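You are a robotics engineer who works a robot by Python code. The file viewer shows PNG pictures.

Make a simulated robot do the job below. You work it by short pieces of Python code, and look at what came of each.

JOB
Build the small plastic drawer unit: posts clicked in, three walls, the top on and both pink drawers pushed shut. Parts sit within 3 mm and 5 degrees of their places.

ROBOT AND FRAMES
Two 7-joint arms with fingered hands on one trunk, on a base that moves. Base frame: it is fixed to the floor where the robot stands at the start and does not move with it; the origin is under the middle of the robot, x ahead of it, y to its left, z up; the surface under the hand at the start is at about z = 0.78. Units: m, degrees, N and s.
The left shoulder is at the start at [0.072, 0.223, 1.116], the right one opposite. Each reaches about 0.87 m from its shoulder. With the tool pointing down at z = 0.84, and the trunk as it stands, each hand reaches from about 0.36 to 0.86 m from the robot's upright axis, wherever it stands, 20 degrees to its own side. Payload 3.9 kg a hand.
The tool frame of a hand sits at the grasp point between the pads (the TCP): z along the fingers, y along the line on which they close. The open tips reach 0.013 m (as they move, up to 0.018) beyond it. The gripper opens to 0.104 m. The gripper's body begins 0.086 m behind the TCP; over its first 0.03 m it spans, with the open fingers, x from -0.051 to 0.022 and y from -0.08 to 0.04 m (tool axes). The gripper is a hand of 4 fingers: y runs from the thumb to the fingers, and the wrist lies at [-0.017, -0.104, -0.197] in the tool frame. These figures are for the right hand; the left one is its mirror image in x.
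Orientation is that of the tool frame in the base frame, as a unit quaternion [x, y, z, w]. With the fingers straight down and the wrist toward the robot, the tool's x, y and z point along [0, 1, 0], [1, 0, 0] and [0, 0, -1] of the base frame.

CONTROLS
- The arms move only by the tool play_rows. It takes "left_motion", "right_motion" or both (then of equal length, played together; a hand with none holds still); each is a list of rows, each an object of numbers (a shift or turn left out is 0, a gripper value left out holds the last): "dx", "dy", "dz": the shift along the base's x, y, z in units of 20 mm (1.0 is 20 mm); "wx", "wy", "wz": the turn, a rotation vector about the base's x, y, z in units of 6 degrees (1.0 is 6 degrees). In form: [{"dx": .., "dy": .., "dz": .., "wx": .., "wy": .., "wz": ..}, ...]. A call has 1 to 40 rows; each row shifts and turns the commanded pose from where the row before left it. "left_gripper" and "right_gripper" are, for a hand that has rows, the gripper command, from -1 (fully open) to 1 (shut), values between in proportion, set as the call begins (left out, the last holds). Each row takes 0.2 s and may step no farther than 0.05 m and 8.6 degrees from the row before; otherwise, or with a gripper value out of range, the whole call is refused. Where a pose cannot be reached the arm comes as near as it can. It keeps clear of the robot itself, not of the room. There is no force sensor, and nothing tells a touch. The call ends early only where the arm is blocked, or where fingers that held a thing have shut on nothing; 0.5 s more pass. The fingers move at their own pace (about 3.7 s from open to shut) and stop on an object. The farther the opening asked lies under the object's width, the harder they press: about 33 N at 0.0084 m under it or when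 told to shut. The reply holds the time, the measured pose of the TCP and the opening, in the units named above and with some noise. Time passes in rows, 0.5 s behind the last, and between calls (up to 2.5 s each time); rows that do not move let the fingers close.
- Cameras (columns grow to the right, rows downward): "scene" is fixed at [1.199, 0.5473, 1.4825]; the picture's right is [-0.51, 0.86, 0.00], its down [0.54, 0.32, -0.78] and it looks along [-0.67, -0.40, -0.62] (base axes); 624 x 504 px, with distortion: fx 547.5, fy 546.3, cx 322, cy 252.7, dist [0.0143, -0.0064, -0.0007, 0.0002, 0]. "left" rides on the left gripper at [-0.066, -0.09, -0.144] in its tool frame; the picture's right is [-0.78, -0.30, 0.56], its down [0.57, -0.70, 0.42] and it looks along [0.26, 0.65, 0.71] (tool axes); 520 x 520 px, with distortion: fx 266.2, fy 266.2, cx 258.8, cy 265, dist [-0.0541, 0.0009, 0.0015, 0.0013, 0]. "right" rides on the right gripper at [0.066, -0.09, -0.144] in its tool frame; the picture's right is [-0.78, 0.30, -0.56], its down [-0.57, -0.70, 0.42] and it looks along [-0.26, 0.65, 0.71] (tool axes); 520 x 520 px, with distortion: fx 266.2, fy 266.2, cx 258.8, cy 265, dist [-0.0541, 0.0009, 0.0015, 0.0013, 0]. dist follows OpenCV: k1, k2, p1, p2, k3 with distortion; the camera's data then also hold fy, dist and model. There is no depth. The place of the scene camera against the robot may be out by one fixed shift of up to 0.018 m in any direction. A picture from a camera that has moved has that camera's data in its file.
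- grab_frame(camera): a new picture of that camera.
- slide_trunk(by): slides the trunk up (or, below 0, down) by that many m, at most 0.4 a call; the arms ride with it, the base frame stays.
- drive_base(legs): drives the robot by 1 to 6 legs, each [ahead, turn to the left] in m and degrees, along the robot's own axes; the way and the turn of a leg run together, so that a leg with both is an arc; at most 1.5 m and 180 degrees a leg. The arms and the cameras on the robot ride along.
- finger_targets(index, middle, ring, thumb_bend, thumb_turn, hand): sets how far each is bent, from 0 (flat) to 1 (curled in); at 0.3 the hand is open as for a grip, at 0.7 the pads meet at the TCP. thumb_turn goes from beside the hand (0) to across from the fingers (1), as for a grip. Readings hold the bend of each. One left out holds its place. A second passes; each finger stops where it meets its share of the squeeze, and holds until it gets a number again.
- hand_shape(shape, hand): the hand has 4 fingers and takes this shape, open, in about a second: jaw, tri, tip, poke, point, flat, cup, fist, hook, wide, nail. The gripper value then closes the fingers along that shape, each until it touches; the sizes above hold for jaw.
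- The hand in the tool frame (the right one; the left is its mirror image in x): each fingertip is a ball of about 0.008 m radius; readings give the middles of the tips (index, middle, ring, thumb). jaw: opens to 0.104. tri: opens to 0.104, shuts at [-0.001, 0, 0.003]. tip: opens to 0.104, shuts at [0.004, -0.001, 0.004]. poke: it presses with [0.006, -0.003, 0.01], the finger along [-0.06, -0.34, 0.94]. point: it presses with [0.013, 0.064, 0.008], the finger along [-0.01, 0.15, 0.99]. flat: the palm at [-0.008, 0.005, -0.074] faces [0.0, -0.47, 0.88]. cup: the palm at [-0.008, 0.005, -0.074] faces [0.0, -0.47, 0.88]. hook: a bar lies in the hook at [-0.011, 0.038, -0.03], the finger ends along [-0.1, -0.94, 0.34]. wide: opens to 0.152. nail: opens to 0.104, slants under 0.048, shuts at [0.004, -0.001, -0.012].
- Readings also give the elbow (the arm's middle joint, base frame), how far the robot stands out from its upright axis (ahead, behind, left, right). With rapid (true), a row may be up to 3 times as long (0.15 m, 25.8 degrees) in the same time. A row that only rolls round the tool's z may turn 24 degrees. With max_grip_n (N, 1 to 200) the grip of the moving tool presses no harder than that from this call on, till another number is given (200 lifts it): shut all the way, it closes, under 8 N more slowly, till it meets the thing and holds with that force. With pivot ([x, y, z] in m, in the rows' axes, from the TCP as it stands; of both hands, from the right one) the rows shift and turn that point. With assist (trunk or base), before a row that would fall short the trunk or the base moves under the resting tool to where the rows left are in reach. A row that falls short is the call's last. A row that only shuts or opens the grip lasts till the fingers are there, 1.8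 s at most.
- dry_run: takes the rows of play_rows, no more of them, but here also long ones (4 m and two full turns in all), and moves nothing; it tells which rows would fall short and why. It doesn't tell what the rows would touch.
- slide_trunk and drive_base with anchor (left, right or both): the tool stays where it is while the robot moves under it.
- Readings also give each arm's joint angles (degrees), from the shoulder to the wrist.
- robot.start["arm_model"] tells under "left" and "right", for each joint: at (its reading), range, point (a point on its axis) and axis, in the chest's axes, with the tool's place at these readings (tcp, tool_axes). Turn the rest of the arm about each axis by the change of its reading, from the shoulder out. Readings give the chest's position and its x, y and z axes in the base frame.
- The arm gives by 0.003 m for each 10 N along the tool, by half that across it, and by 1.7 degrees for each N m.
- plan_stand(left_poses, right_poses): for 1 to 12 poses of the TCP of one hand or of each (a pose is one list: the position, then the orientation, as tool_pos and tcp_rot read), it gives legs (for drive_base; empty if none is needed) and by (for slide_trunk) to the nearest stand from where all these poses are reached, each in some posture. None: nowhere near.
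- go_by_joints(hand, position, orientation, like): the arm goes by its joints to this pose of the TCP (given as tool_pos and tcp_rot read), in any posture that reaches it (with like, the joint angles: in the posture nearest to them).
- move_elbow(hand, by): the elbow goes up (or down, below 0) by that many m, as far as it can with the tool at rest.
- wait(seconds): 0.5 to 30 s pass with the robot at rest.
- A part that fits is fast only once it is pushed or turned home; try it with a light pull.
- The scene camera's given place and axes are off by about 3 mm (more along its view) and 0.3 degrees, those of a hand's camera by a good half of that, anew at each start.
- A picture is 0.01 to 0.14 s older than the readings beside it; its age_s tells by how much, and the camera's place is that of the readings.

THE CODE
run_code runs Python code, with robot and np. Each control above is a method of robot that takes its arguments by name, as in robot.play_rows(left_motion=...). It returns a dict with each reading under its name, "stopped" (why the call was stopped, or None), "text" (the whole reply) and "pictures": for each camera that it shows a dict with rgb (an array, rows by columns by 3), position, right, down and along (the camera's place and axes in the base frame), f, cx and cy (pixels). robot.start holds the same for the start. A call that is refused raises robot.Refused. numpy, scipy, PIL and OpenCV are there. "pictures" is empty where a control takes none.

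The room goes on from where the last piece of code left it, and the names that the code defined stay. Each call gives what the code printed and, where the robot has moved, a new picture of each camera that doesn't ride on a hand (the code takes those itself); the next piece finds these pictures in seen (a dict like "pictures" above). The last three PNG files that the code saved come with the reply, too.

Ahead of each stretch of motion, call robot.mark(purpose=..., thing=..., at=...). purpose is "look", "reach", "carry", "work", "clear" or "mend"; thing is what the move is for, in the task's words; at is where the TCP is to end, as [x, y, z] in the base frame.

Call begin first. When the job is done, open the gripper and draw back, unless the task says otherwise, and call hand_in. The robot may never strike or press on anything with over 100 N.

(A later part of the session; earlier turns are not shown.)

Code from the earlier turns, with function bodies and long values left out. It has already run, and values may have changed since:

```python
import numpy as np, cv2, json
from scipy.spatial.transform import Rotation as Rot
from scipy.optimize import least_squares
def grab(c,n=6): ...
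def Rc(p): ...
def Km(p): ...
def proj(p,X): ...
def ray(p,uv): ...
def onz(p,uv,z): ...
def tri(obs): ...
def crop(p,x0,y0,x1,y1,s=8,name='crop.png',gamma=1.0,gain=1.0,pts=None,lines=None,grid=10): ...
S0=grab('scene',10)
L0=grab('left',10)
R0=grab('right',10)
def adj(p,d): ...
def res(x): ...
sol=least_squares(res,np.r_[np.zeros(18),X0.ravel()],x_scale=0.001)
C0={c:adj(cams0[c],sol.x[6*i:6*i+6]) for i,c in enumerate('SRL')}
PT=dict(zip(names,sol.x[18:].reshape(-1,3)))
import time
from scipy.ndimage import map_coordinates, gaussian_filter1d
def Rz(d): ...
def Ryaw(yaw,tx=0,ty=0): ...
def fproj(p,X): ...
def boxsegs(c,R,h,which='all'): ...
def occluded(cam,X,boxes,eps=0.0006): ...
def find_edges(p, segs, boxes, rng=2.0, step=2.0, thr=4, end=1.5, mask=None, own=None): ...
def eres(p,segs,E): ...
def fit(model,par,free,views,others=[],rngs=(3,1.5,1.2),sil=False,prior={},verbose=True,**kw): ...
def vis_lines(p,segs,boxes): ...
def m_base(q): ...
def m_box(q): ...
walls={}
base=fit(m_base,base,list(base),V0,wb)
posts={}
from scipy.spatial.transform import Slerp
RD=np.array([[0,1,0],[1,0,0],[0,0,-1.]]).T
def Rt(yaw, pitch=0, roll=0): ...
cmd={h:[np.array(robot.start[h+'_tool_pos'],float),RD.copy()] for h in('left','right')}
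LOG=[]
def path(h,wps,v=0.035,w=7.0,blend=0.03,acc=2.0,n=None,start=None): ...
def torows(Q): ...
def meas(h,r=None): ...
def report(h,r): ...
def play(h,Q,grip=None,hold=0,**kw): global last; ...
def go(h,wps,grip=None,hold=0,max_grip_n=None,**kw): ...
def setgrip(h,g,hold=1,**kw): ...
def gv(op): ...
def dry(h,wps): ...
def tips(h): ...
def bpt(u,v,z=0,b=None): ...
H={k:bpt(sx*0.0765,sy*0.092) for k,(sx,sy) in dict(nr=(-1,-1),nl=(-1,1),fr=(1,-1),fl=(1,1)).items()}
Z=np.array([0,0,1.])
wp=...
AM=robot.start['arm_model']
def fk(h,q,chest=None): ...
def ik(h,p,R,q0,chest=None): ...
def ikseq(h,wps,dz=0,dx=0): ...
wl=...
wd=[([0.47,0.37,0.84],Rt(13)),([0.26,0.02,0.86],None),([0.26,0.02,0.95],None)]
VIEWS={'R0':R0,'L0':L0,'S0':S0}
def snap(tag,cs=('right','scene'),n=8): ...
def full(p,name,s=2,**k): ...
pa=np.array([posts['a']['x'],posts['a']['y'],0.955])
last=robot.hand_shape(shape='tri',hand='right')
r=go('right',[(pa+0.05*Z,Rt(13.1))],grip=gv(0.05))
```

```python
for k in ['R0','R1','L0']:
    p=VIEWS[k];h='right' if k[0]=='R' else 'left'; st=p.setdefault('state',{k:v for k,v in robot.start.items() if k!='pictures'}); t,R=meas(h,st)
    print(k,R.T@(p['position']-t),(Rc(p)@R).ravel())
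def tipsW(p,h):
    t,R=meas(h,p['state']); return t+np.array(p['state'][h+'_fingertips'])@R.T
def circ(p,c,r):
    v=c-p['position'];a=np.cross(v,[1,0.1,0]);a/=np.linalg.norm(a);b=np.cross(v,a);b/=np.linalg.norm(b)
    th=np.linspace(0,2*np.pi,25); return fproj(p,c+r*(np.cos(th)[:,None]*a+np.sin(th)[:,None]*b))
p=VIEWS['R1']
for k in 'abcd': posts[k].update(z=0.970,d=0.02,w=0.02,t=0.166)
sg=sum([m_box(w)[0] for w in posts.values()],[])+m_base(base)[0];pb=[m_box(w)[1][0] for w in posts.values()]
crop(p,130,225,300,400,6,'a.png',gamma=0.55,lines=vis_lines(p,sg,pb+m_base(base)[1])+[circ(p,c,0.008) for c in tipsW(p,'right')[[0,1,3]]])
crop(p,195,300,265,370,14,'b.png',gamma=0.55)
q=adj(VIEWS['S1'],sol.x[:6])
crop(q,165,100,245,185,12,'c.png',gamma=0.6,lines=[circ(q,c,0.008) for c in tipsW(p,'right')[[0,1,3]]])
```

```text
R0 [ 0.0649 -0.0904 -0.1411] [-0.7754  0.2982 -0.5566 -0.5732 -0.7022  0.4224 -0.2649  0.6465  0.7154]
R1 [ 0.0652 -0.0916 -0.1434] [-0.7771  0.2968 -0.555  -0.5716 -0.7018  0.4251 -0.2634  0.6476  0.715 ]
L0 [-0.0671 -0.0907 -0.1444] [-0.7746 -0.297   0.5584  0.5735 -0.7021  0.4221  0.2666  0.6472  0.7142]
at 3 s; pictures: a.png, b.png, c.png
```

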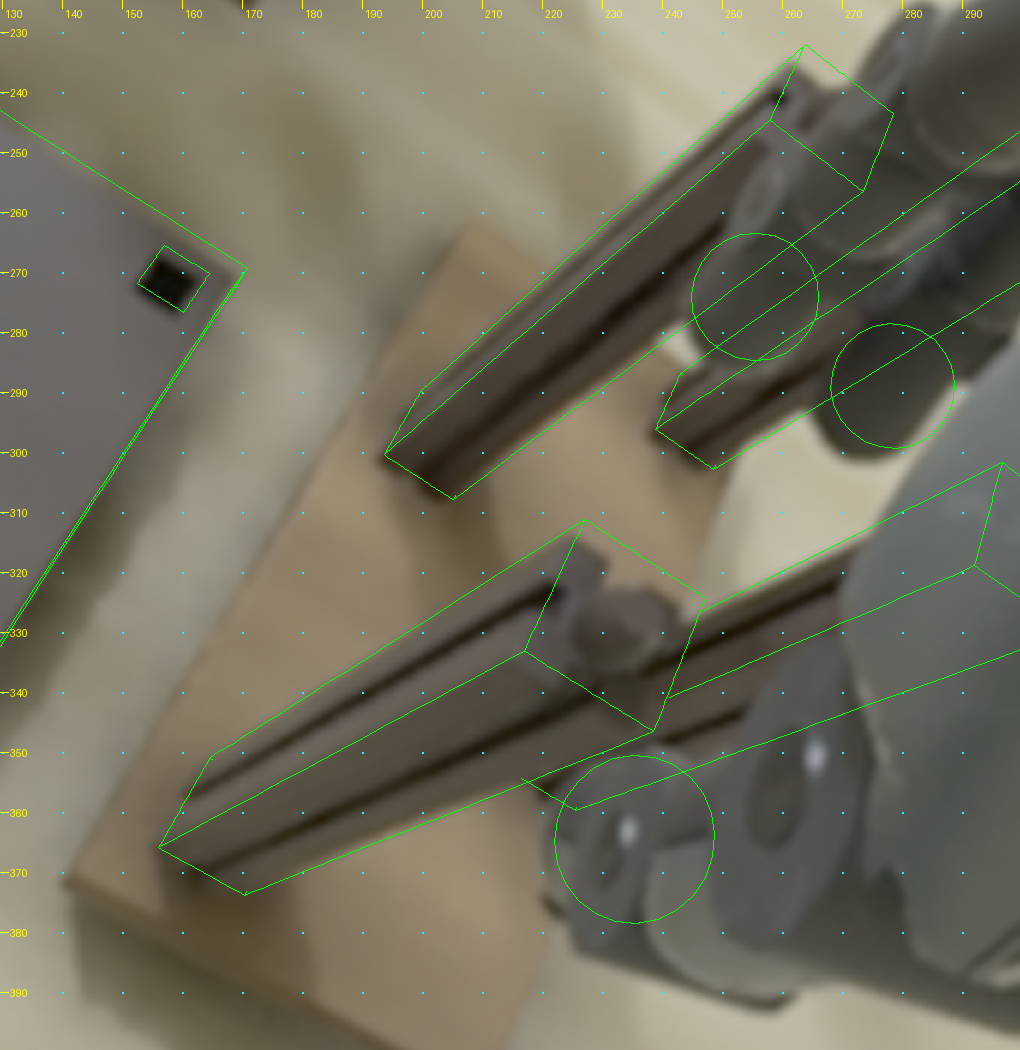

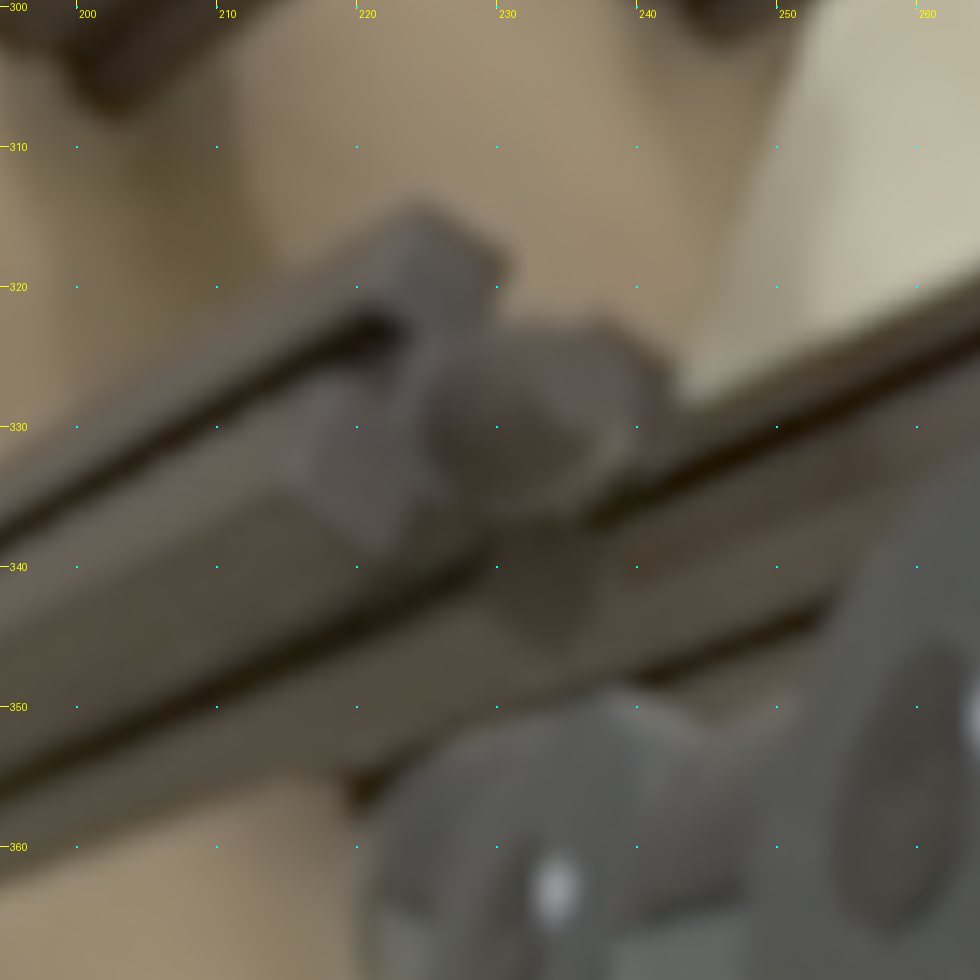

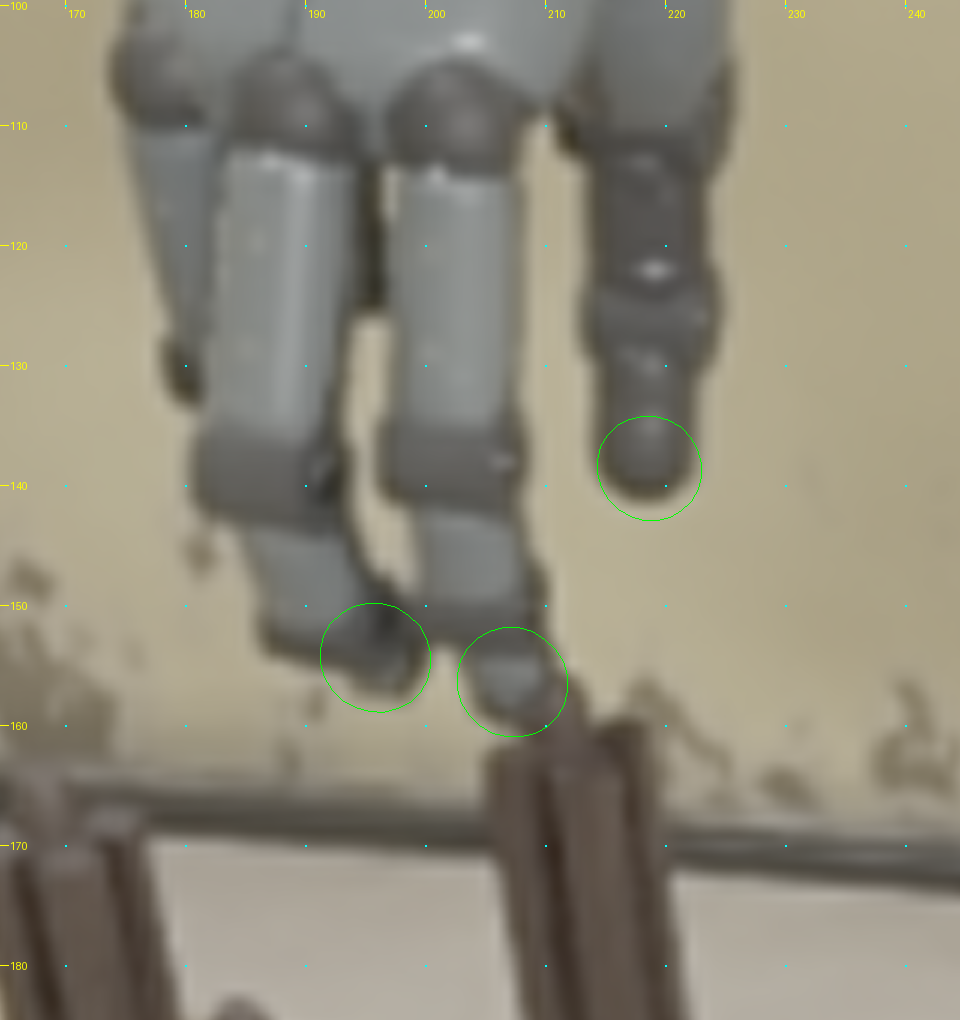

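```python
def handmask(p,h):
    m=np.zeros((520,520),np.uint8); f=(lambda a:np.array(a,float)) if h=='right' else (lambda a:np.array(a,float)*[-1,1]+[517.6,0])
    I=lambda a:tuple(int(round(x)) for x in a)
    cv2.fillPoly(m,[f([(312,205),(345,198),(420,235),(490,278),(522,268),(522,520),(460,520),(432,440),(398,417),(358,352),(324,380),(306,404),(272,394),(264,330),(274,288),(312,260)]).astype(np.int32)],1)
    T=fproj(p,tipsW(p,h))
    for i,b in enumerate([(322,225),(322,250),(330,270)]):
        mid=(f(b)+T[i])/2+(f((-4,-6))-f((0,0))); cv2.line(m,I(f(b)),I(mid),1,38); cv2.line(m,I(mid),I(T[i]),1,34)
    mid=(f((290,372))+T[3])/2+f((-12,14))-f((0,0))
    cv2.line(m,I(f((290,365))),I(mid),1,56);cv2.line(m,I(mid),I(T[3]),1,42);cv2.line(m,I(f((285,335))),I(T[3]),1,36)
    return m>0
S=C0['S']
def boxfrom(c3,z,t,**k):  # near-left, near-right, far-right corners
    nl,nr,fr=[np.array(a)[:2] for a in c3]; c=(nl+fr)/2
    return dict(x=c[0],y=c[1],z=z,yaw=13.1,d=np.linalg.norm(fr-nr),w=np.linalg.norm(nl-nr),t=t,**k)
OBJ={'base':[m_base,base,False]}
OBJ['wrack']=[m_box,boxfrom([PT['rack_nl'],PT['rack_nr'],PT['rack_fr']],0.816,0.032),False]
OBJ['prack']=[m_box,boxfrom([PT['prack_nl'],onz(C0['R'],(151.5,385),0.803),onz(S,(142.7,279),0.803)],0.803,0.019),False]
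OBJ['D1']=[m_box,boxfrom([PT['D1_nl'],PT['D1_nr'],PT['D1_fr']],0.8575,0.074),True]
OBJ['D2']=[m_box,boxfrom([PT['D2_nl'],PT['D2_nr'],PT['D2_fr']],0.8575,0.074),True]
for k in('D1','D2'): OBJ[k][1].update(d=0.16,w=0.16)
OBJ['top']=[m_box,boxfrom([[0.2395,0.4149],[0.2858,0.2109],[0.4627,0.2522]],0.796,0.013),True]
for k in 'rml':
    walls[k].update(w=0.004,tx=0,ty=0); OBJ['W'+k]=[m_box,walls[k],True]
walls['l'].update(d=0.1385,x=0.7503,y=0.233)
for k in 'abcd': posts[k].update(z=0.968,t=0.164,tx=0,ty=0); OBJ['P'+k]=[m_box,posts[k],True]
def allboxes(skip=(),objs=None): return sum([o[0](o[1])[1] for k,o in (objs or OBJ).items() if k not in skip],[])
for k in ['R0','R1','L0']: VIEWS[k]['mask']=handmask(VIEWS[k],'right' if k[0]=='R' else 'left')
DV={'S0':sol.x[:6].copy(),'R0':sol.x[6:12].copy(),'L0':sol.x[12:18].copy(),'R1':np.array([0,0,0.002,0,0,0.])}
def VW(k): return adj(VIEWS[k],DV['S0'] if k[0]=='S' else DV.get(k,np.zeros(6)))
def bundle(vobj,free,rngs=(2.5,1.5,1.2),extra=None):
    vs=list(vobj); fl=[(o,k) for o,ks in free.items() for k in ks]
    for rng in rngs:
        Es={}
        for v in vs:
            p=VW(v); bx=sum([OBJ[o][0](OBJ[o][1])[1] for o in vobj[v]],[])
            for o in vobj[v]:
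                sg,b=OBJ[o][0](OBJ[o][1]); E=find_edges(p,sg,bx,rng=rng,step=3,mask=p.get('mask'),own=b if OBJ[o][2] else None)
                if len(E): Es[v,o]=E
        keys=list(Es); nv=6*len(vs); x0=np.r_[np.concatenate([DV[v] for v in vs]),[OBJ[o][1][k] for o,k in fl]]
        def f(x):
            pr={o:dict(OBJ[o][1]) for o in OBJ}
            for (o,k),val in zip(fl,x[nv:]): pr[o][k]=val
            sg={o:OBJ[o][0](pr[o])[0] for o in set(o for _,o in keys)}; ps={v:adj(VIEWS[v],x[6*i:6*i+6]) for i,v in enumerate(vs)}
            r=np.concatenate([eres(ps[v],sg[o],Es[v,o])/0.3 for v,o in keys]); r=0.6*np.sign(r)*np.sqrt(np.log1p(r*r))
            pri=[np.r_[x[6*i:6*i+3]/(0.012 if v[0]=='S' else 0.0015),x[6*i+3:6*i+6]/np.radians(0.3 if v[0]=='S' else 0.17)] for i,v in enumerate(vs)]
            reg=[(pr[o][k])/0.3 if k in('tx','ty') else (pr[o][k]-OBJ[o][1][k])/(2 if k=='yaw' else 0.003) for o,k in fl]
            return np.r_[r,np.concatenate(pri),reg,extra(pr) if extra else []]
        so=least_squares(f,x0,x_scale='jac',max_nfev=12)
        for i,v in enumerate(vs): DV[v]=so.x[6*i:6*i+6].copy()
        for (o,k),val in zip(fl,so.x[nv:]): OBJ[o][1][k]=val
    for v in vs: print(v,np.round(DV[v]*[1e3,1e3,1e3,57.3,57.3,57.3],2),{o:(len(E),round(float(np.median(abs(eres(VW(v),OBJ[o][0](OBJ[o][1])[0],E)))),2)) for (vv,o),E in Es.items() if vv==v})
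    for o in free: print(o,{k:round(float(OBJ[o][1][k]),4) for k in free[o]})
B7=['x','y','z','yaw','d','w','t']
free={'base':list(base),**{k:B7 for k in['wrack','prack','D1','D2','top']},**{'W'+k:['x','y','z','yaw','d','tx'] for k in 'rml'},**{'P'+k:['x','y','z','d','w','t'] for k in 'abcd'}}
def extra(pr):
    zt=np.array([pr[o]['z']-pr[o]['t'] for o in['base','wrack','prack','D1','D2','top']]); r=list((zt-zt.mean())/0.0004)
    for k in 'abcd': q=pr['P'+k]; r+=[(q['z']-q['t']-pr['prack']['z'])/0.0003,(q['z']-pr['Pa']['z'])/0.0001,(q['d']-pr['Pa']['d'])/0.00005,(q['w']-pr['Pa']['d'])/0.00005]
    r+=[(pr['W'+k]['z']-pr['Wm']['z'])/0.0001 for k in 'rl']+[(pr['Wr']['d']-pr['Wl']['d'])/0.0001]+[(pr['D1'][k]-pr['D2'][k])/0.0001 for k in 'zdwt']
    return r
t0=time.time();OBJ0=list(OBJ)
bundle({v:OBJ0 for v in['S0','R0','L0','R1']},free,extra=extra,rngs=(2.5,1.3)); print(time.time()-t0)
def overlay(k,objs=None):
    p=VW(k) if isinstance(k,str) else k; objs=objs or list(OBJ)
    return vis_lines(p,sum([OBJ[o][0](OBJ[o][1])[0] for o in objs],[]),sum([OBJ[o][0](OBJ[o][1])[1] for o in objs],[]))
crop(VW('R1'),0,0,300,420,3,'a.png',gamma=0.6,lines=overlay('R1'),grid=50)
crop(VW('S0'),120,140,520,504,3,'b.png',gamma=0.6,lines=overlay('S0'),grid=50)
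```

```text
S0 [-13.87   1.62  -7.9    0.29  -0.11  -0.06] {'base': (149, 0.1), 'wrack': (160, 0.11), 'prack': (66, 0.12), 'D1': (84, 0.1), 'D2': (154, 0.09), 'top': (79, 0.1), 'Wr': (63, 0.11), 'Wm': (71, 0.07), 'Wl': (63, 0.15), 'Pa': (56, 0.08), 'Pb': (38, 0.07), 'Pc': (58, 0.17), 'Pd': (59, 0.08)}
R0 [-0.59 -0.15  2.72  0.01 -0.06  0.06] {'base': (143, 0.19), 'wrack': (103, 0.04), 'prack': (95, 0.11), 'D2': (7, 1.08), 'Wr': (49, 0.16), 'Wm': (46, 0.18), 'Wl': (47, 0.1), 'Pa': (30, 0.14), 'Pb': (41, 0.1), 'Pc': (56, 0.18), 'Pd': (50, 0.17)}
L0 [ 1.31  0.98 -4.52  0.01 -0.04  0.15] {'base': (105, 0.07), 'wrack': (140, 0.1), 'prack': (6, 0.25), 'D1': (124, 0.12), 'D2': (48, 0.29), 'top': (118, 0.07), 'Wr': (52, 0.09), 'Wm': (56, 0.07), 'Wl': (51, 0.16)}
R1 [ 0.28 -0.44  1.96  0.02 -0.05 -0.  ] {'base': (243, 0.15), 'wrack': (136, 0.09), 'prack': (106, 0.11), 'D1': (19, 0.09), 'D2': (47, 0.88), 'Wr': (48, 0.09), 'Wm': (63, 0.1), 'Wl': (62, 0.08), 'Pa': (47, 0.16), 'Pb': (8, 0.08), 'Pc': (57, 0.15), 'Pd': (15, 0.14)}
base {'x': 0.505, 'y': 0.0801, 'z': 0.7989, 'yaw': 14.5973, 'd': 0.1791, 'w': 0.2086, 't': 0.0155, 'hd': 0.1534, 'hw': 0.1831, 'hs': 0.0125}
wrack {'x': 0.7645, 'y': 0.1684, 'z': 0.8162, 'yaw': 13.0489, 'd': 0.1997, 'w': 0.1791, 't': 0.0344}
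prack {'x': 0.6004, 'y': -0.0946, 'z': 0.8006, 'yaw': 13.1242, 'd': 0.1897, 'w': 0.099, 't': 0.0188}
D1 {'x': 0.548, 'y': 0.3879, 'z': 0.8591, 'yaw': 13.1603, 'd': 0.1595, 'w': 0.1573, 't': 0.0767}
D2 {'x': 0.7381, 'y': 0.4322, 'z': 0.859, 'yaw': 13.1553, 'd': 0.1595, 'w': 0.1573, 't': 0.0767}
top {'x': 0.352, 'y': 0.3333, 'z': 0.7956, 'yaw': 13.0773, 'd': 0.1799, 'w': 0.2095, 't': 0.0134}
Wr {'x': 0.7792, 'y': 0.1027, 'z': 0.9548, 'yaw': 13.0977, 'd': 0.1393, 'tx': 0.7048}
Wm {'x': 0.7643, 'y': 0.168, 'z': 0.9547, 'yaw': 13.1076, 'd': 0.1697, 'tx': -0.0717}
Wl {'x': 0.7496, 'y': 0.2335, 'z': 0.9547, 'yaw': 13.2231, 'd': 0.1393, 'tx': -0.7949}
Pa {'x': 0.5206, 'y': -0.0831, 'z': 0.9684, 'd': 0.0189, 'w': 0.0189, 't': 0.1678}
Pb {'x': 0.5828, 'y': -0.1301, 'z': 0.9684, 'd': 0.0189, 'w': 0.0189, 't': 0.1678}
Pc {'x': 0.6178, 'y': -0.0606, 'z': 0.9685, 'd': 0.0189, 'w': 0.0189, 't': 0.1678}
Pd {'x': 0.6801, 'y': -0.1073, 'z': 0.9684, 'd': 0.0189, 'w': 0.0189, 't': 0.1677}
11.989403486251831
at 3 s; pictures: a.png, b.png
```

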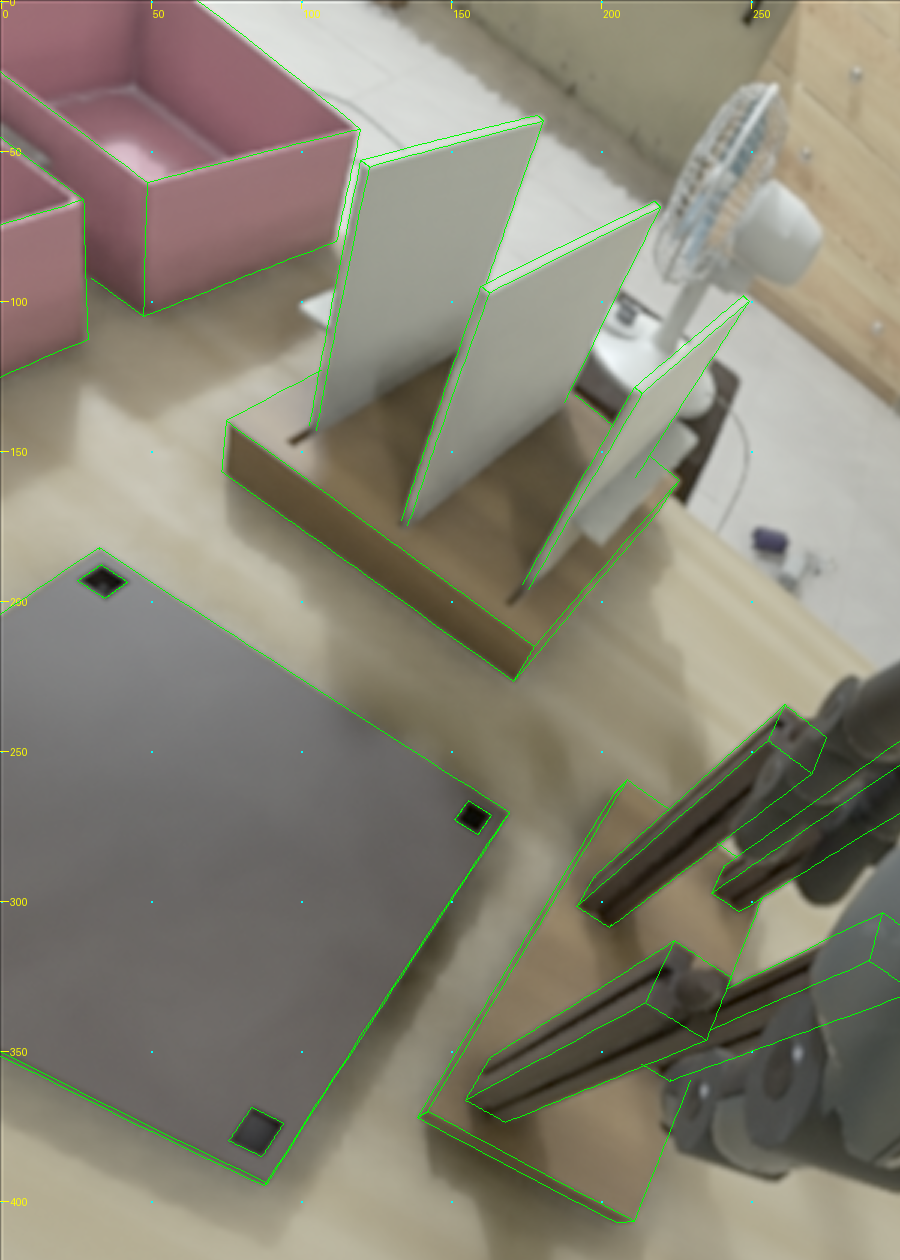

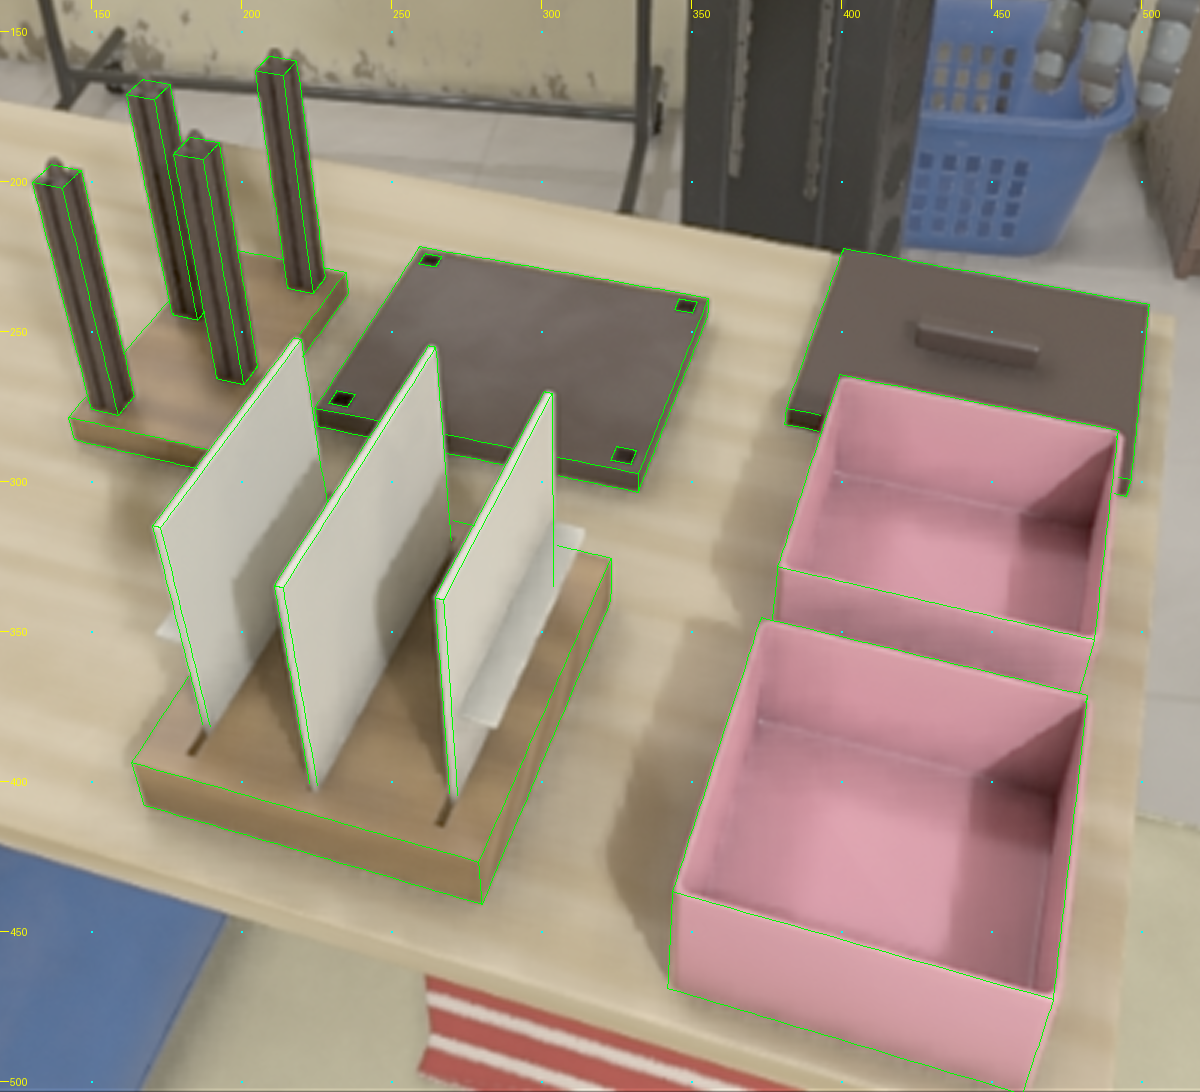

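```python
def postgrasp(k,z=0.950):
    q=OBJ['P'+k][1]; return np.array([q['x'],q['y'],z])+Rz(13.1)@[0.0005,0.001,0]
r=go('right',[(postgrasp('a'),None)],v=0.025)
r=setgrip('right',1,hold=1); tips('right')
snap('2'); 
def locate(k,objs,rngs=(4,2,1.2),verbose=True):
    h='right' if k[0]=='R' else 'left'; p=VIEWS[k]
    if 'mask' not in p: p['mask']=handmask(p,h)
    d0=locate.prior[h].copy(); R=meas(h,p['state'])[1]; d0=np.r_[R@d0[:3],R@d0[3:]]; d=DV.get(k,d0).copy()
    bx=allboxes()
    for rng in rngs:
        q=adj(p,d); Es=[]
        for o in objs:
            sg,b=OBJ[o][0](OBJ[o][1]); Es.append((sg,find_edges(q,sg,bx,rng=rng,step=2.5,mask=p['mask'],own=b if OBJ[o][2] else None)))
        def f(x):
            q=adj(p,x); return np.concatenate([eres(q,sg,E)/0.3 for sg,E in Es]+[(x[:3]-d0[:3])/0.0015,(x[3:]-d0[3:])/np.radians(0.15)])
        so=least_squares(f,d,loss='cauchy',f_scale=max(1,rng/1.2),x_scale='jac'); d=so.x
    DV[k]=d
    if verbose: print(k,'cam corr',np.round(d*[1e3,1e3,1e3,57.3,57.3,57.3],2),{o:len(E) for o,(s,E) in zip(objs,Es)},'med',round(np.median(abs(so.fun))*0.3,2),'cam in cmd tool',p['cmd'][1].T@(adj(p,d)['position']-p['cmd'][0]))
    return adj(p,d)
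locate.prior={'right':np.array([0,0,-0.002,0,0,0]),'left':np.array([0.001,0.001,0.003,0,0,0])}
p=locate('R2',['base','wrack','prack','Wr','Wm','Wl'])
crop(p,130,225,330,420,5,'a.png',gamma=0.55,lines=overlay(p))
```

```text
t=4.2 right pos [ 0.5217 -0.0825  0.9495] err mm [ 0.8 -0.5 -0.5] rot err [0.   0.   0.14] open 0.0485 stopped None
t=6.5 right pos [ 0.5217 -0.0824  0.95  ] err mm [ 0.8 -0.4  0. ] rot err [-0.07 -0.09  0.14] open 0.011 stopped None
tips [[0.0084, 0.0139, 0.0042], [-0.0113, 0.0124, 0.0043], [-0.0298, -0.0067, -0.0589], [0.0, -0.017, 0.0029]] bend [0.66, 0.67, 0.99, 0.63, 1.0] joints [57.2, 61.6, -41.8, 115.5, -120.5, 79.9, -132.9] elbow [0.2851, -0.4298, 1.0818]
R2 cam corr [ 0.27  0.56  2.81 -0.01  0.01  0.01] {'base': 318, 'wrack': 167, 'prack': 138, 'Wr': 68, 'Wm': 90, 'Wl': 67} med 0.11 cam in cmd tool [ 0.0661 -0.0906 -0.1453]
at 7 s; pictures: scene, a.png
```

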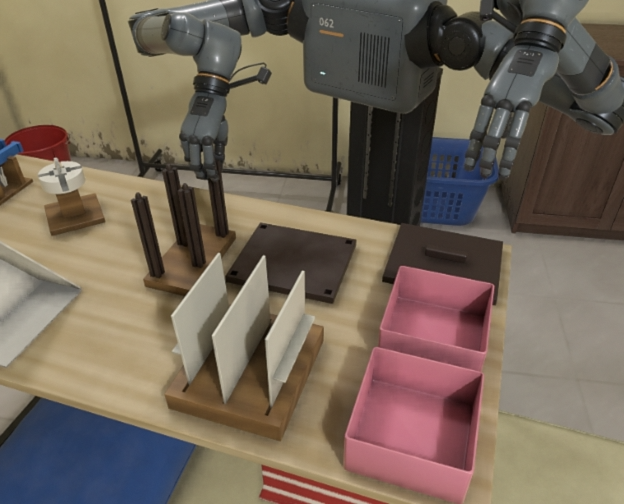

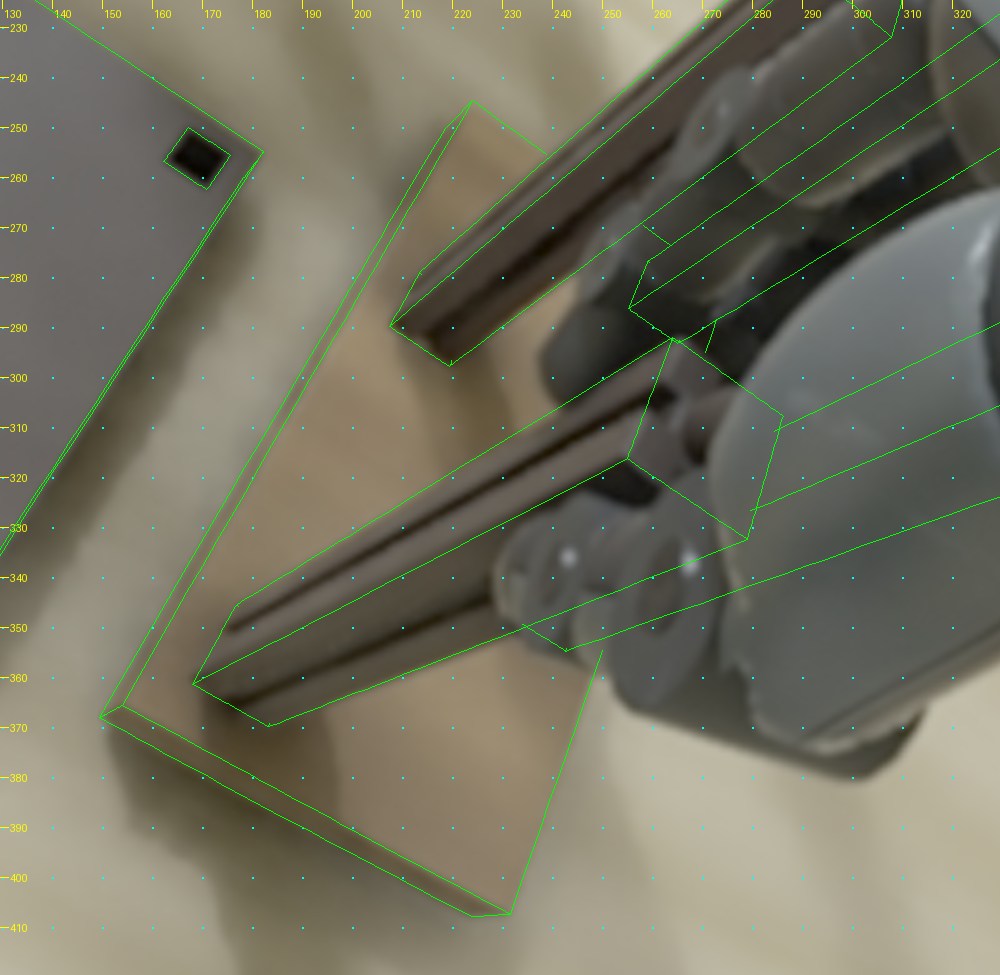

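```python
base=OBJ['base'][1]
SG=dict(nr=(-1,-1),nl=(-1,1),fr=(1,-1),fl=(1,1))
def hole(k): return bpt(SG[k][0]*base['hd']/2,SG[k][1]*base['hw']/2)
tg=hole('nl')+Rz(14.6)@[0.0005,0.001,0]; tg[2]=0.9483
robot.mark(purpose='carry',thing='first post',at=tg.tolist())
c=cmd['right'][0]
r=go('right',[(c+0.045*Z,None),(tg+0.047*Z,Rt(14.6)),(tg+0.022*Z,None)],v=0.028,blend=0.02,acc=3); tips('right')
snap('3'); heldP=OBJ.pop('Pa')
p=locate('R3',['base','wrack','prack','Wr','Wm','Wl','D1','top'])
full(p,'a.png',gamma=0.6,lines=overlay(p))
crop(p,130,280,290,400,7,'b.png',gamma=0.5)
crop(VW('S3'),300,110,400,260,7,'c.png',gamma=0.5)
```

```text
t=10.0 right pos [0.4067 0.1504 0.9679] err mm [-1.2 -0.1 -2.4] rot err [-0.16 -0.02 -0.22] open 0.0104 stopped None
tips [[0.0084, 0.0139, 0.0042], [-0.0113, 0.0124, 0.0043], [-0.0301, -0.0041, -0.0644], [0.0, -0.017, 0.0029]] bend [0.66, 0.67, 1.0, 0.64, 1.0] joints [83.4, 22.4, -58.6, 106.4, -127.9, 98.2, -103.3] elbow [0.3826, -0.2233, 1.1168]
R3 cam corr [-0.37 -2.26  3.49 -0.08  0.2   0.11] {'base': 214, 'wrack': 80, 'prack': 80, 'Wr': 30, 'Wm': 36, 'Wl': 57, 'D1': 142, 'top': 169} med 0.12 cam in cmd tool [ 0.0654 -0.0917 -0.1447]
at 10 s; pictures: scene, a.png, b.png, c.png
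```

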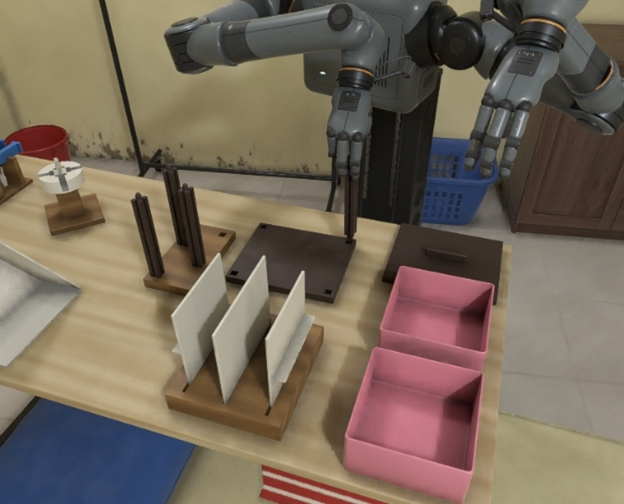

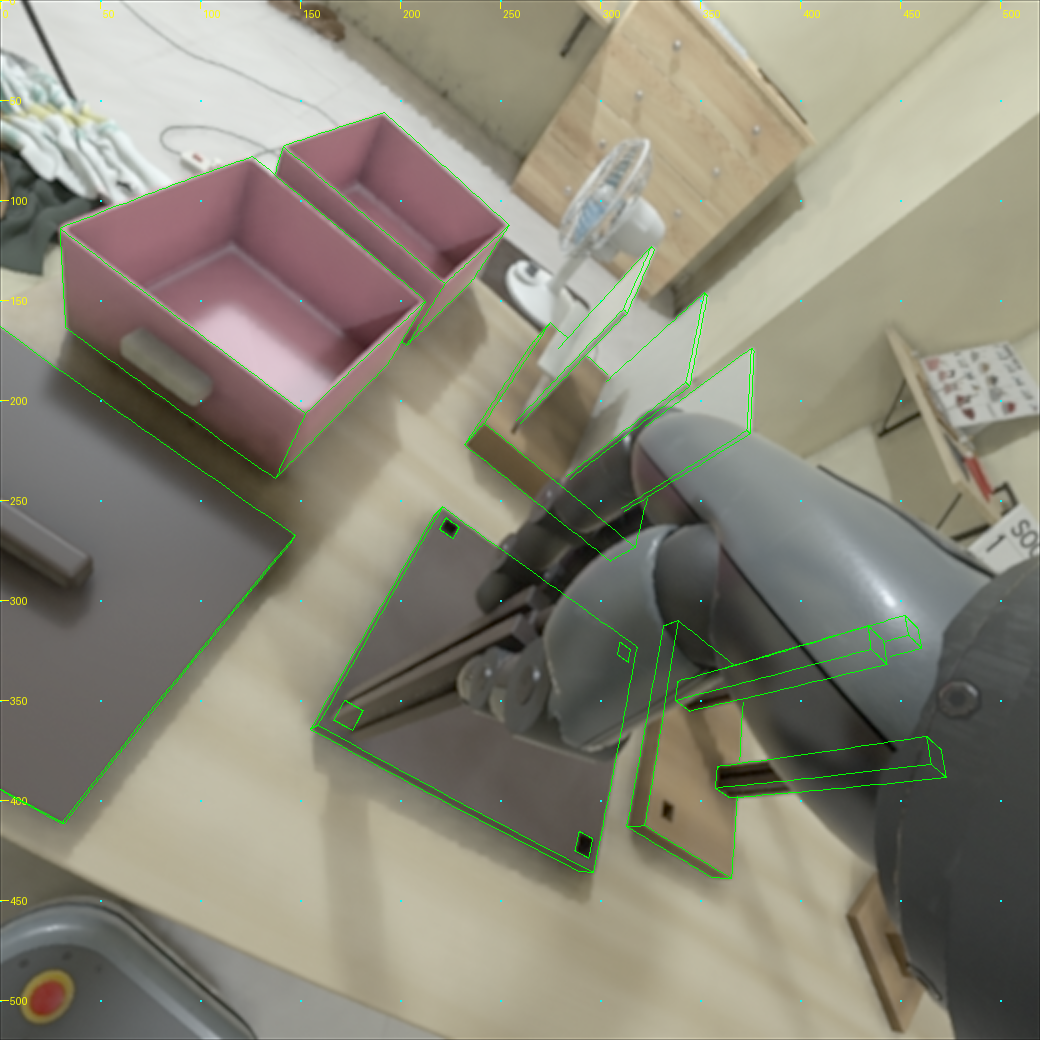

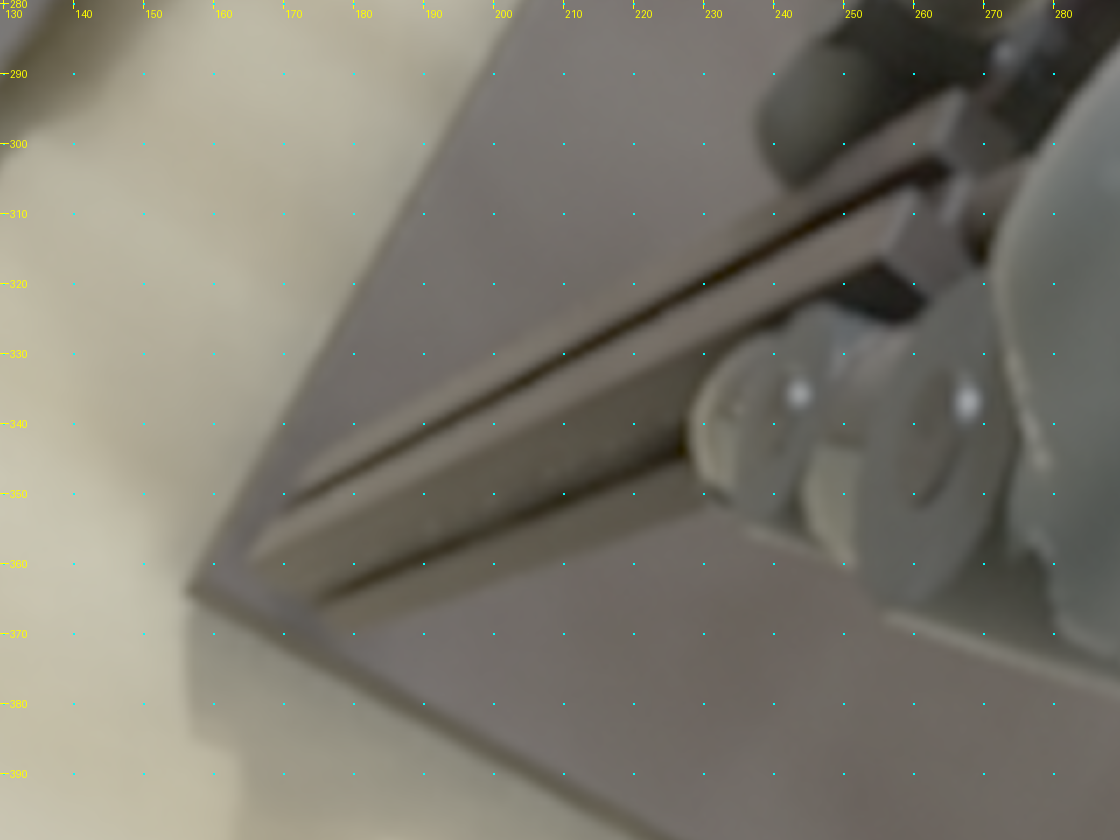

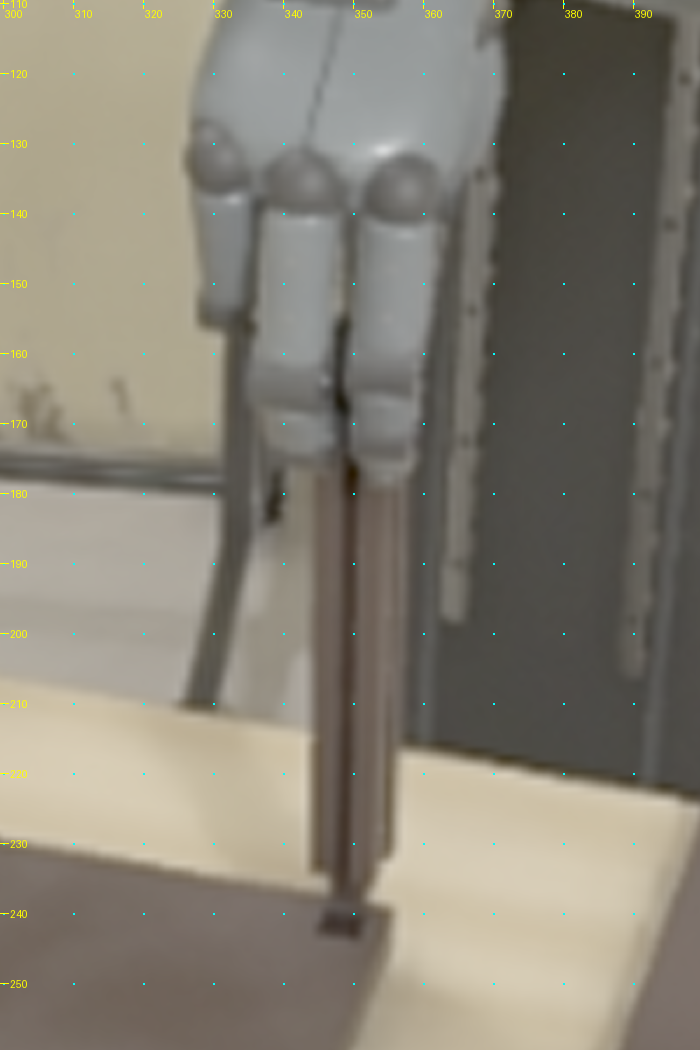

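```python
def foot(q): R=Ryaw(q['yaw'],q['tx'],q['ty']); return np.array([q['x'],q['y'],q['z']])-R[:,2]*q['t']
def carry(q,c0,c1):
    R=c1[1]@c0[1].T; q=dict(q); P_=R@(np.array([q['x'],q['y'],q['z']])-c0[0])+c1[0]; Rn=R@Ryaw(q['yaw'],q.get('tx',0),q.get('ty',0))
    ax=np.cross(Z,Rn[:,2]); s=np.linalg.norm(ax); rv=ax/(s+1e-12)*np.arcsin(s); R0_=Rot.from_rotvec(-rv).as_matrix()@Rn
    q.update(x=P_[0],y=P_[1],z=P_[2],tx=np.degrees(rv[0]),ty=np.degrees(rv[1]),yaw=np.degrees(np.arctan2(R0_[1,0],R0_[0,0]))); return q
def scenemask(p,hs=('right','left')):
    m=np.zeros(p['rgb'].shape[:2],np.uint8);st=p['state'];I=lambda a:tuple(int(round(x)) for x in a)
    def cap(a,b,r):
        u=fproj(p,[a,b]); 
        if (u>-900).all(): cv2.line(m,I(u[0]),I(u[1]),1,int(2*r*547/np.linalg.norm(a-p['position'])))
    for h in hs:
        t,R=meas(h,st);T=tipsW(p,h);s=np.array([1 if h=='right' else -1,1,1]);W=lambda a:t+R@(np.array(a)*s)
        for i,x in enumerate([0.012,-0.012,-0.036]):
            mid=W([x,0.02+0.7*max(st[h+'_fingertips'][i][1],0.01),-0.04]);cap(W([x,0.02,-0.09]),mid,0.018);cap(mid,T[i],0.016)
        mid=W([0,-0.02+0.7*st[h+'_fingertips'][3][1],-0.04]);cap(W([0,-0.05,-0.12]),mid,0.022);cap(mid,T[3],0.015)
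        cap(W([-0.012,0,-0.11]),W([-0.017,-0.104,-0.197]),0.055)
        cap(W([-0.017,-0.104,-0.197]),np.array(st[h+'_elbow']),0.06);cap(W([0.066,-0.09,-0.144]),W([0,-0.1,-0.19]),0.025)
    return m>0
def SV(tag):
    p=VW('S'+tag); p['mask']=scenemask(p); return p
def showfit(model,q,views,names,pad=15,gamma=0.55,others=None):
    sg,b=model(q)
    for p,n in zip(views,names):
        uv=fproj(p,np.array(sg).reshape(-1,3)); uv=uv[uv[:,0]>-900]; lo=np.maximum(uv.min(0)-pad,0).astype(int);hi=np.minimum(uv.max(0)+pad,p['rgb'].shape[1::-1]).astype(int)
        s=int(max(2,min(10,900/max(hi-lo)))); L=vis_lines(p,sg,b+allboxes())
        if others: L+=vis_lines(p,sum([OBJ[o][0](OBJ[o][1])[0] for o in others],[]),b+allboxes())
        crop(p,int(lo[0]),int(lo[1]),int(hi[0]),int(hi[1]),s,n,gamma=gamma,lines=L,grid=20)
q0=carry(heldP[1],VIEWS['R2']['cmd'],cmd['right']); print('pred foot-hole',(foot(q0)-hole('nl'))*1e3)
q0['tx']+=1.0
ps=SV('3'); q=fit(m_box,q0,['x','y','z','tx','ty','yaw'],[p,ps],allboxes(),rngs=(2.5,1.5,1.0),prior={'z':0.001,'yaw':2},thr=2.5)
print('foot-hole',(foot(q)-hole('nl'))*1e3)
showfit(m_box,q,[p,ps],['a.png','b.png'],others=['base'])
crop(ps,335,222,365,250,25,'c.png',gamma=0.6)
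```

```text
pred foot-hole [ 0.      0.     21.9994]
x=0.4120(0.0006) y=0.1496(0.0002) z=0.9922(0.0007) tx=0.8717(0.0996) ty=0.9403(0.2600) yaw=13.3243(0.4069) [80, 76] med 0.09
foot-hole [ 1.5743  2.7899 25.4538]
at 10 s; pictures: a.png, b.png, c.png
```

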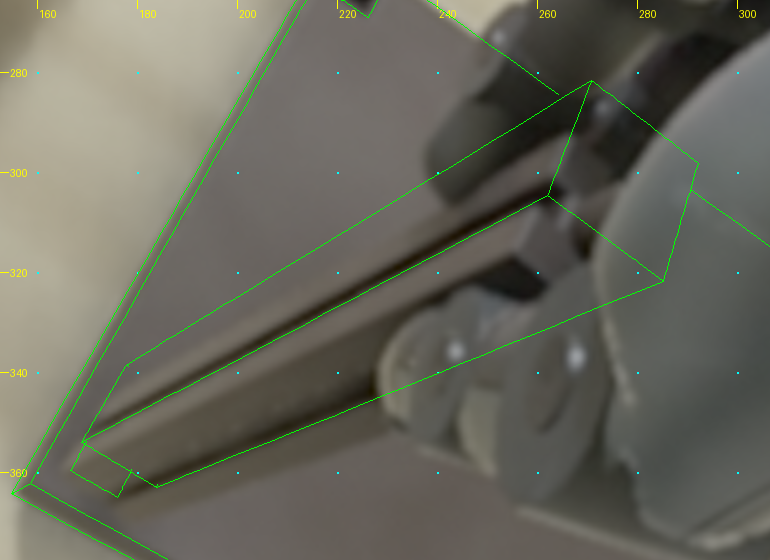

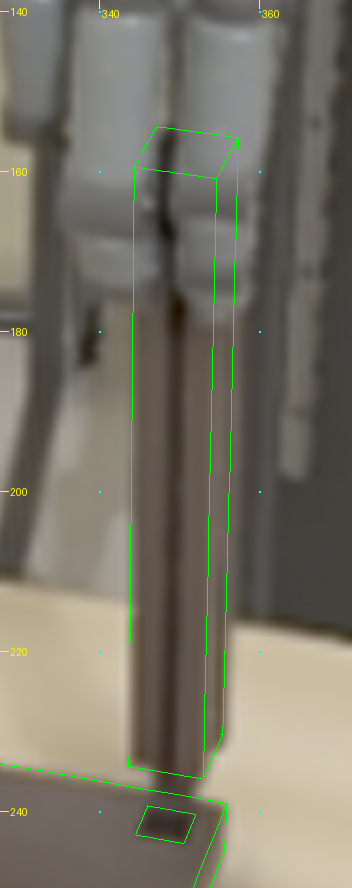

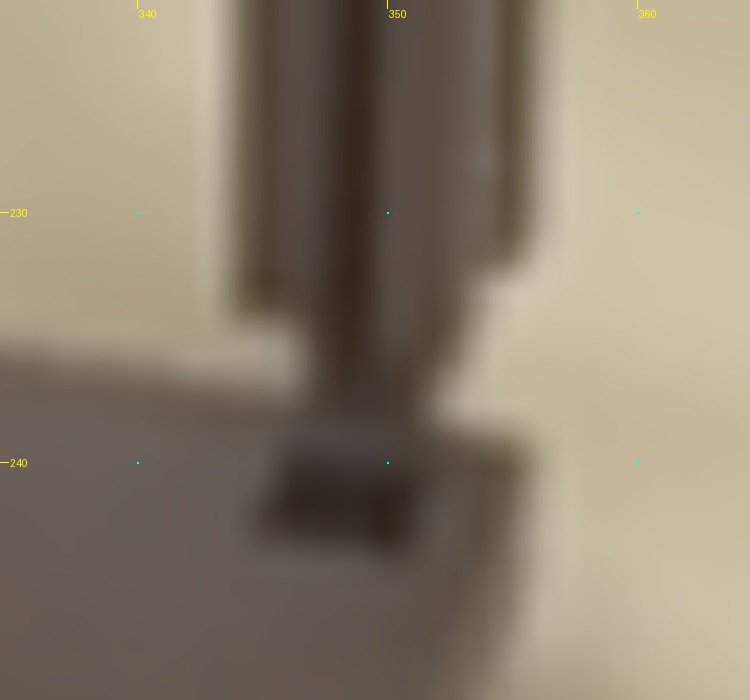

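```python
def campose(p): return (p['position'],Rc(p).T)
def find_ridges(p,segs,rng=4,step=2,end=4):
    img=p['rgb'].mean(2);out=[];mask=p.get('mask')
    for i,(a,b) in enumerate(segs):
        u=fproj(p,[a,b]);Lp=np.linalg.norm(u[1]-u[0]);tg=(u[1]-u[0])/Lp;nn=np.array([-tg[1],tg[0]])
        for t in np.linspace(0.08,0.96,int(Lp/step)):
            uv=fproj(p,a+t*(b-a))[0]
            if not(3<uv[0]<img.shape[1]-4 and 3<uv[1]<img.shape[0]-4): continue
            if mask is not None and mask[int(uv[1]),int(uv[0])]: continue
            s=np.arange(-rng-2,rng+2.01,0.2);qq=uv+s[:,None,None]*nn+np.array([-1,0,1])[None,:,None]*tg
            pr=map_coordinates(img,[qq[...,1],qq[...,0]],order=1).mean(1);g=gaussian_filter1d(pr,4,order=2,mode='nearest')*25
            k=10+np.argmax(g[10:-10])
            if g[k]<1.5 or g[k]<g[k-1] or g[k]<g[k+1]: continue
            d=0.5*(g[k-1]-g[k+1])/(g[k-1]-2*g[k]+g[k+1]); out.append([i,t,*(uv+(s[k]+0.2*d)*nn),*nn,20])
    return np.array(out).reshape(-1,7)
def ridges(q):
    R=Ryaw(q['yaw'],q['tx'],q['ty']);top=np.array([q['x'],q['y'],q['z']]);f=foot(q)
    return [[f+R@o,top+R@o] for o in ([-0.0095,q['o1'],0],[q['o2'],0.0095,0])]
def fitridge(q,p,free,rng=4):
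    q=dict(q)
    for r_ in(rng,1.5):
        E=find_ridges(p,ridges(q),r_)
        so=least_squares(lambda x:eres(p,ridges({**q,**dict(zip(free,x))}),E)/0.3,[q[k] for k in free],loss='soft_l1',x_scale='jac');q.update(zip(free,so.x))
    print('ridge',{k:round(q[k],4) for k in free},len(E),np.round(np.median(abs(so.fun))*.3,2));return q
p2=VW('R2'); qa=fitridge({**heldP[1],'o1':0.0,'o2':0.0},p2,['o1','o2']); RO={k:qa[k] for k in('o1','o2')}
def heldpost(qa,kg,tag,hk,prev=None):
    p=VW('R'+tag);ps=SV(tag)
    q0=carry(qa,campose(VW(kg)),campose(p)); print('rigid foot-hole',(foot(q0)-hole(hk))*1e3,'tilt',round(q0['tx'],2),round(q0['ty'],2))
    q1=fitridge(q0,p,['tx','ty'],5); print('ridge foot-hole',(foot(q1)-hole(hk))*1e3)
    fr=['x','y','z','tx','ty','yaw'];q=dict(q1)
    for rng in(1.5,1.0):
        sg,b=m_box(q);bx=b+allboxes()
        pm=dict(p);pm['mask']=p['mask'].copy();pm['mask'][296:320,252:268]=False
        E1=find_edges(pm,sg,bx,rng=rng,thr=2,mask=pm['mask']);E2=find_edges(ps,sg,bx,rng=rng,mask=ps['mask'],own=b,step=1,end=1);E3=find_ridges(pm,ridges(q),1.5)
        def f(x):
            qq={**q,**dict(zip(fr,x))};sg=m_box(qq)[0]
            return np.r_[eres(p,sg,E1)/0.3,eres(ps,sg,E2)/0.3,eres(p,ridges(qq),E3)/0.3,[(qq[k]-q0[k])/s for k,s in dict(x=.0004,y=.0004,z=.0003,yaw=1).items()]]
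        so=least_squares(f,[q[k] for k in fr],loss='soft_l1',x_scale='jac');q.update(zip(fr,so.x))
    print('joint foot-hole',(foot(q)-hole(hk))*1e3,'top-hole',(np.array([q['x'],q['y'],q['z']])-hole(hk))*1e3,{k:round(q[k],2) for k in fr[3:]},np.round(np.median(abs(so.fun))*.3,2))
    showfit(m_box,q,[p,ps],['a.png','b.png'],others=['base']);return q
q=heldpost(qa,'R2','3','nl')
```

```text
ridge {'o1': np.float64(-0.0007), 'o2': np.float64(0.0011)} 79 0.23
rigid foot-hole [-2.7013 -2.2698 20.9141] tilt -0.2 0.34
ridge {'tx': np.float64(0.4766), 'ty': np.float64(0.9914)} 80 0.28
ridge foot-hole [-4.6049 -0.2792 20.941 ]
joint foot-hole [-5.2787 -0.0997 20.7076] top-hole [ -3.5204  -2.3732 188.4817] {'tx': np.float64(0.78), 'ty': np.float64(0.6), 'yaw': np.float64(7.12)} 0.19
at 10 s; pictures: a.png, b.png
```

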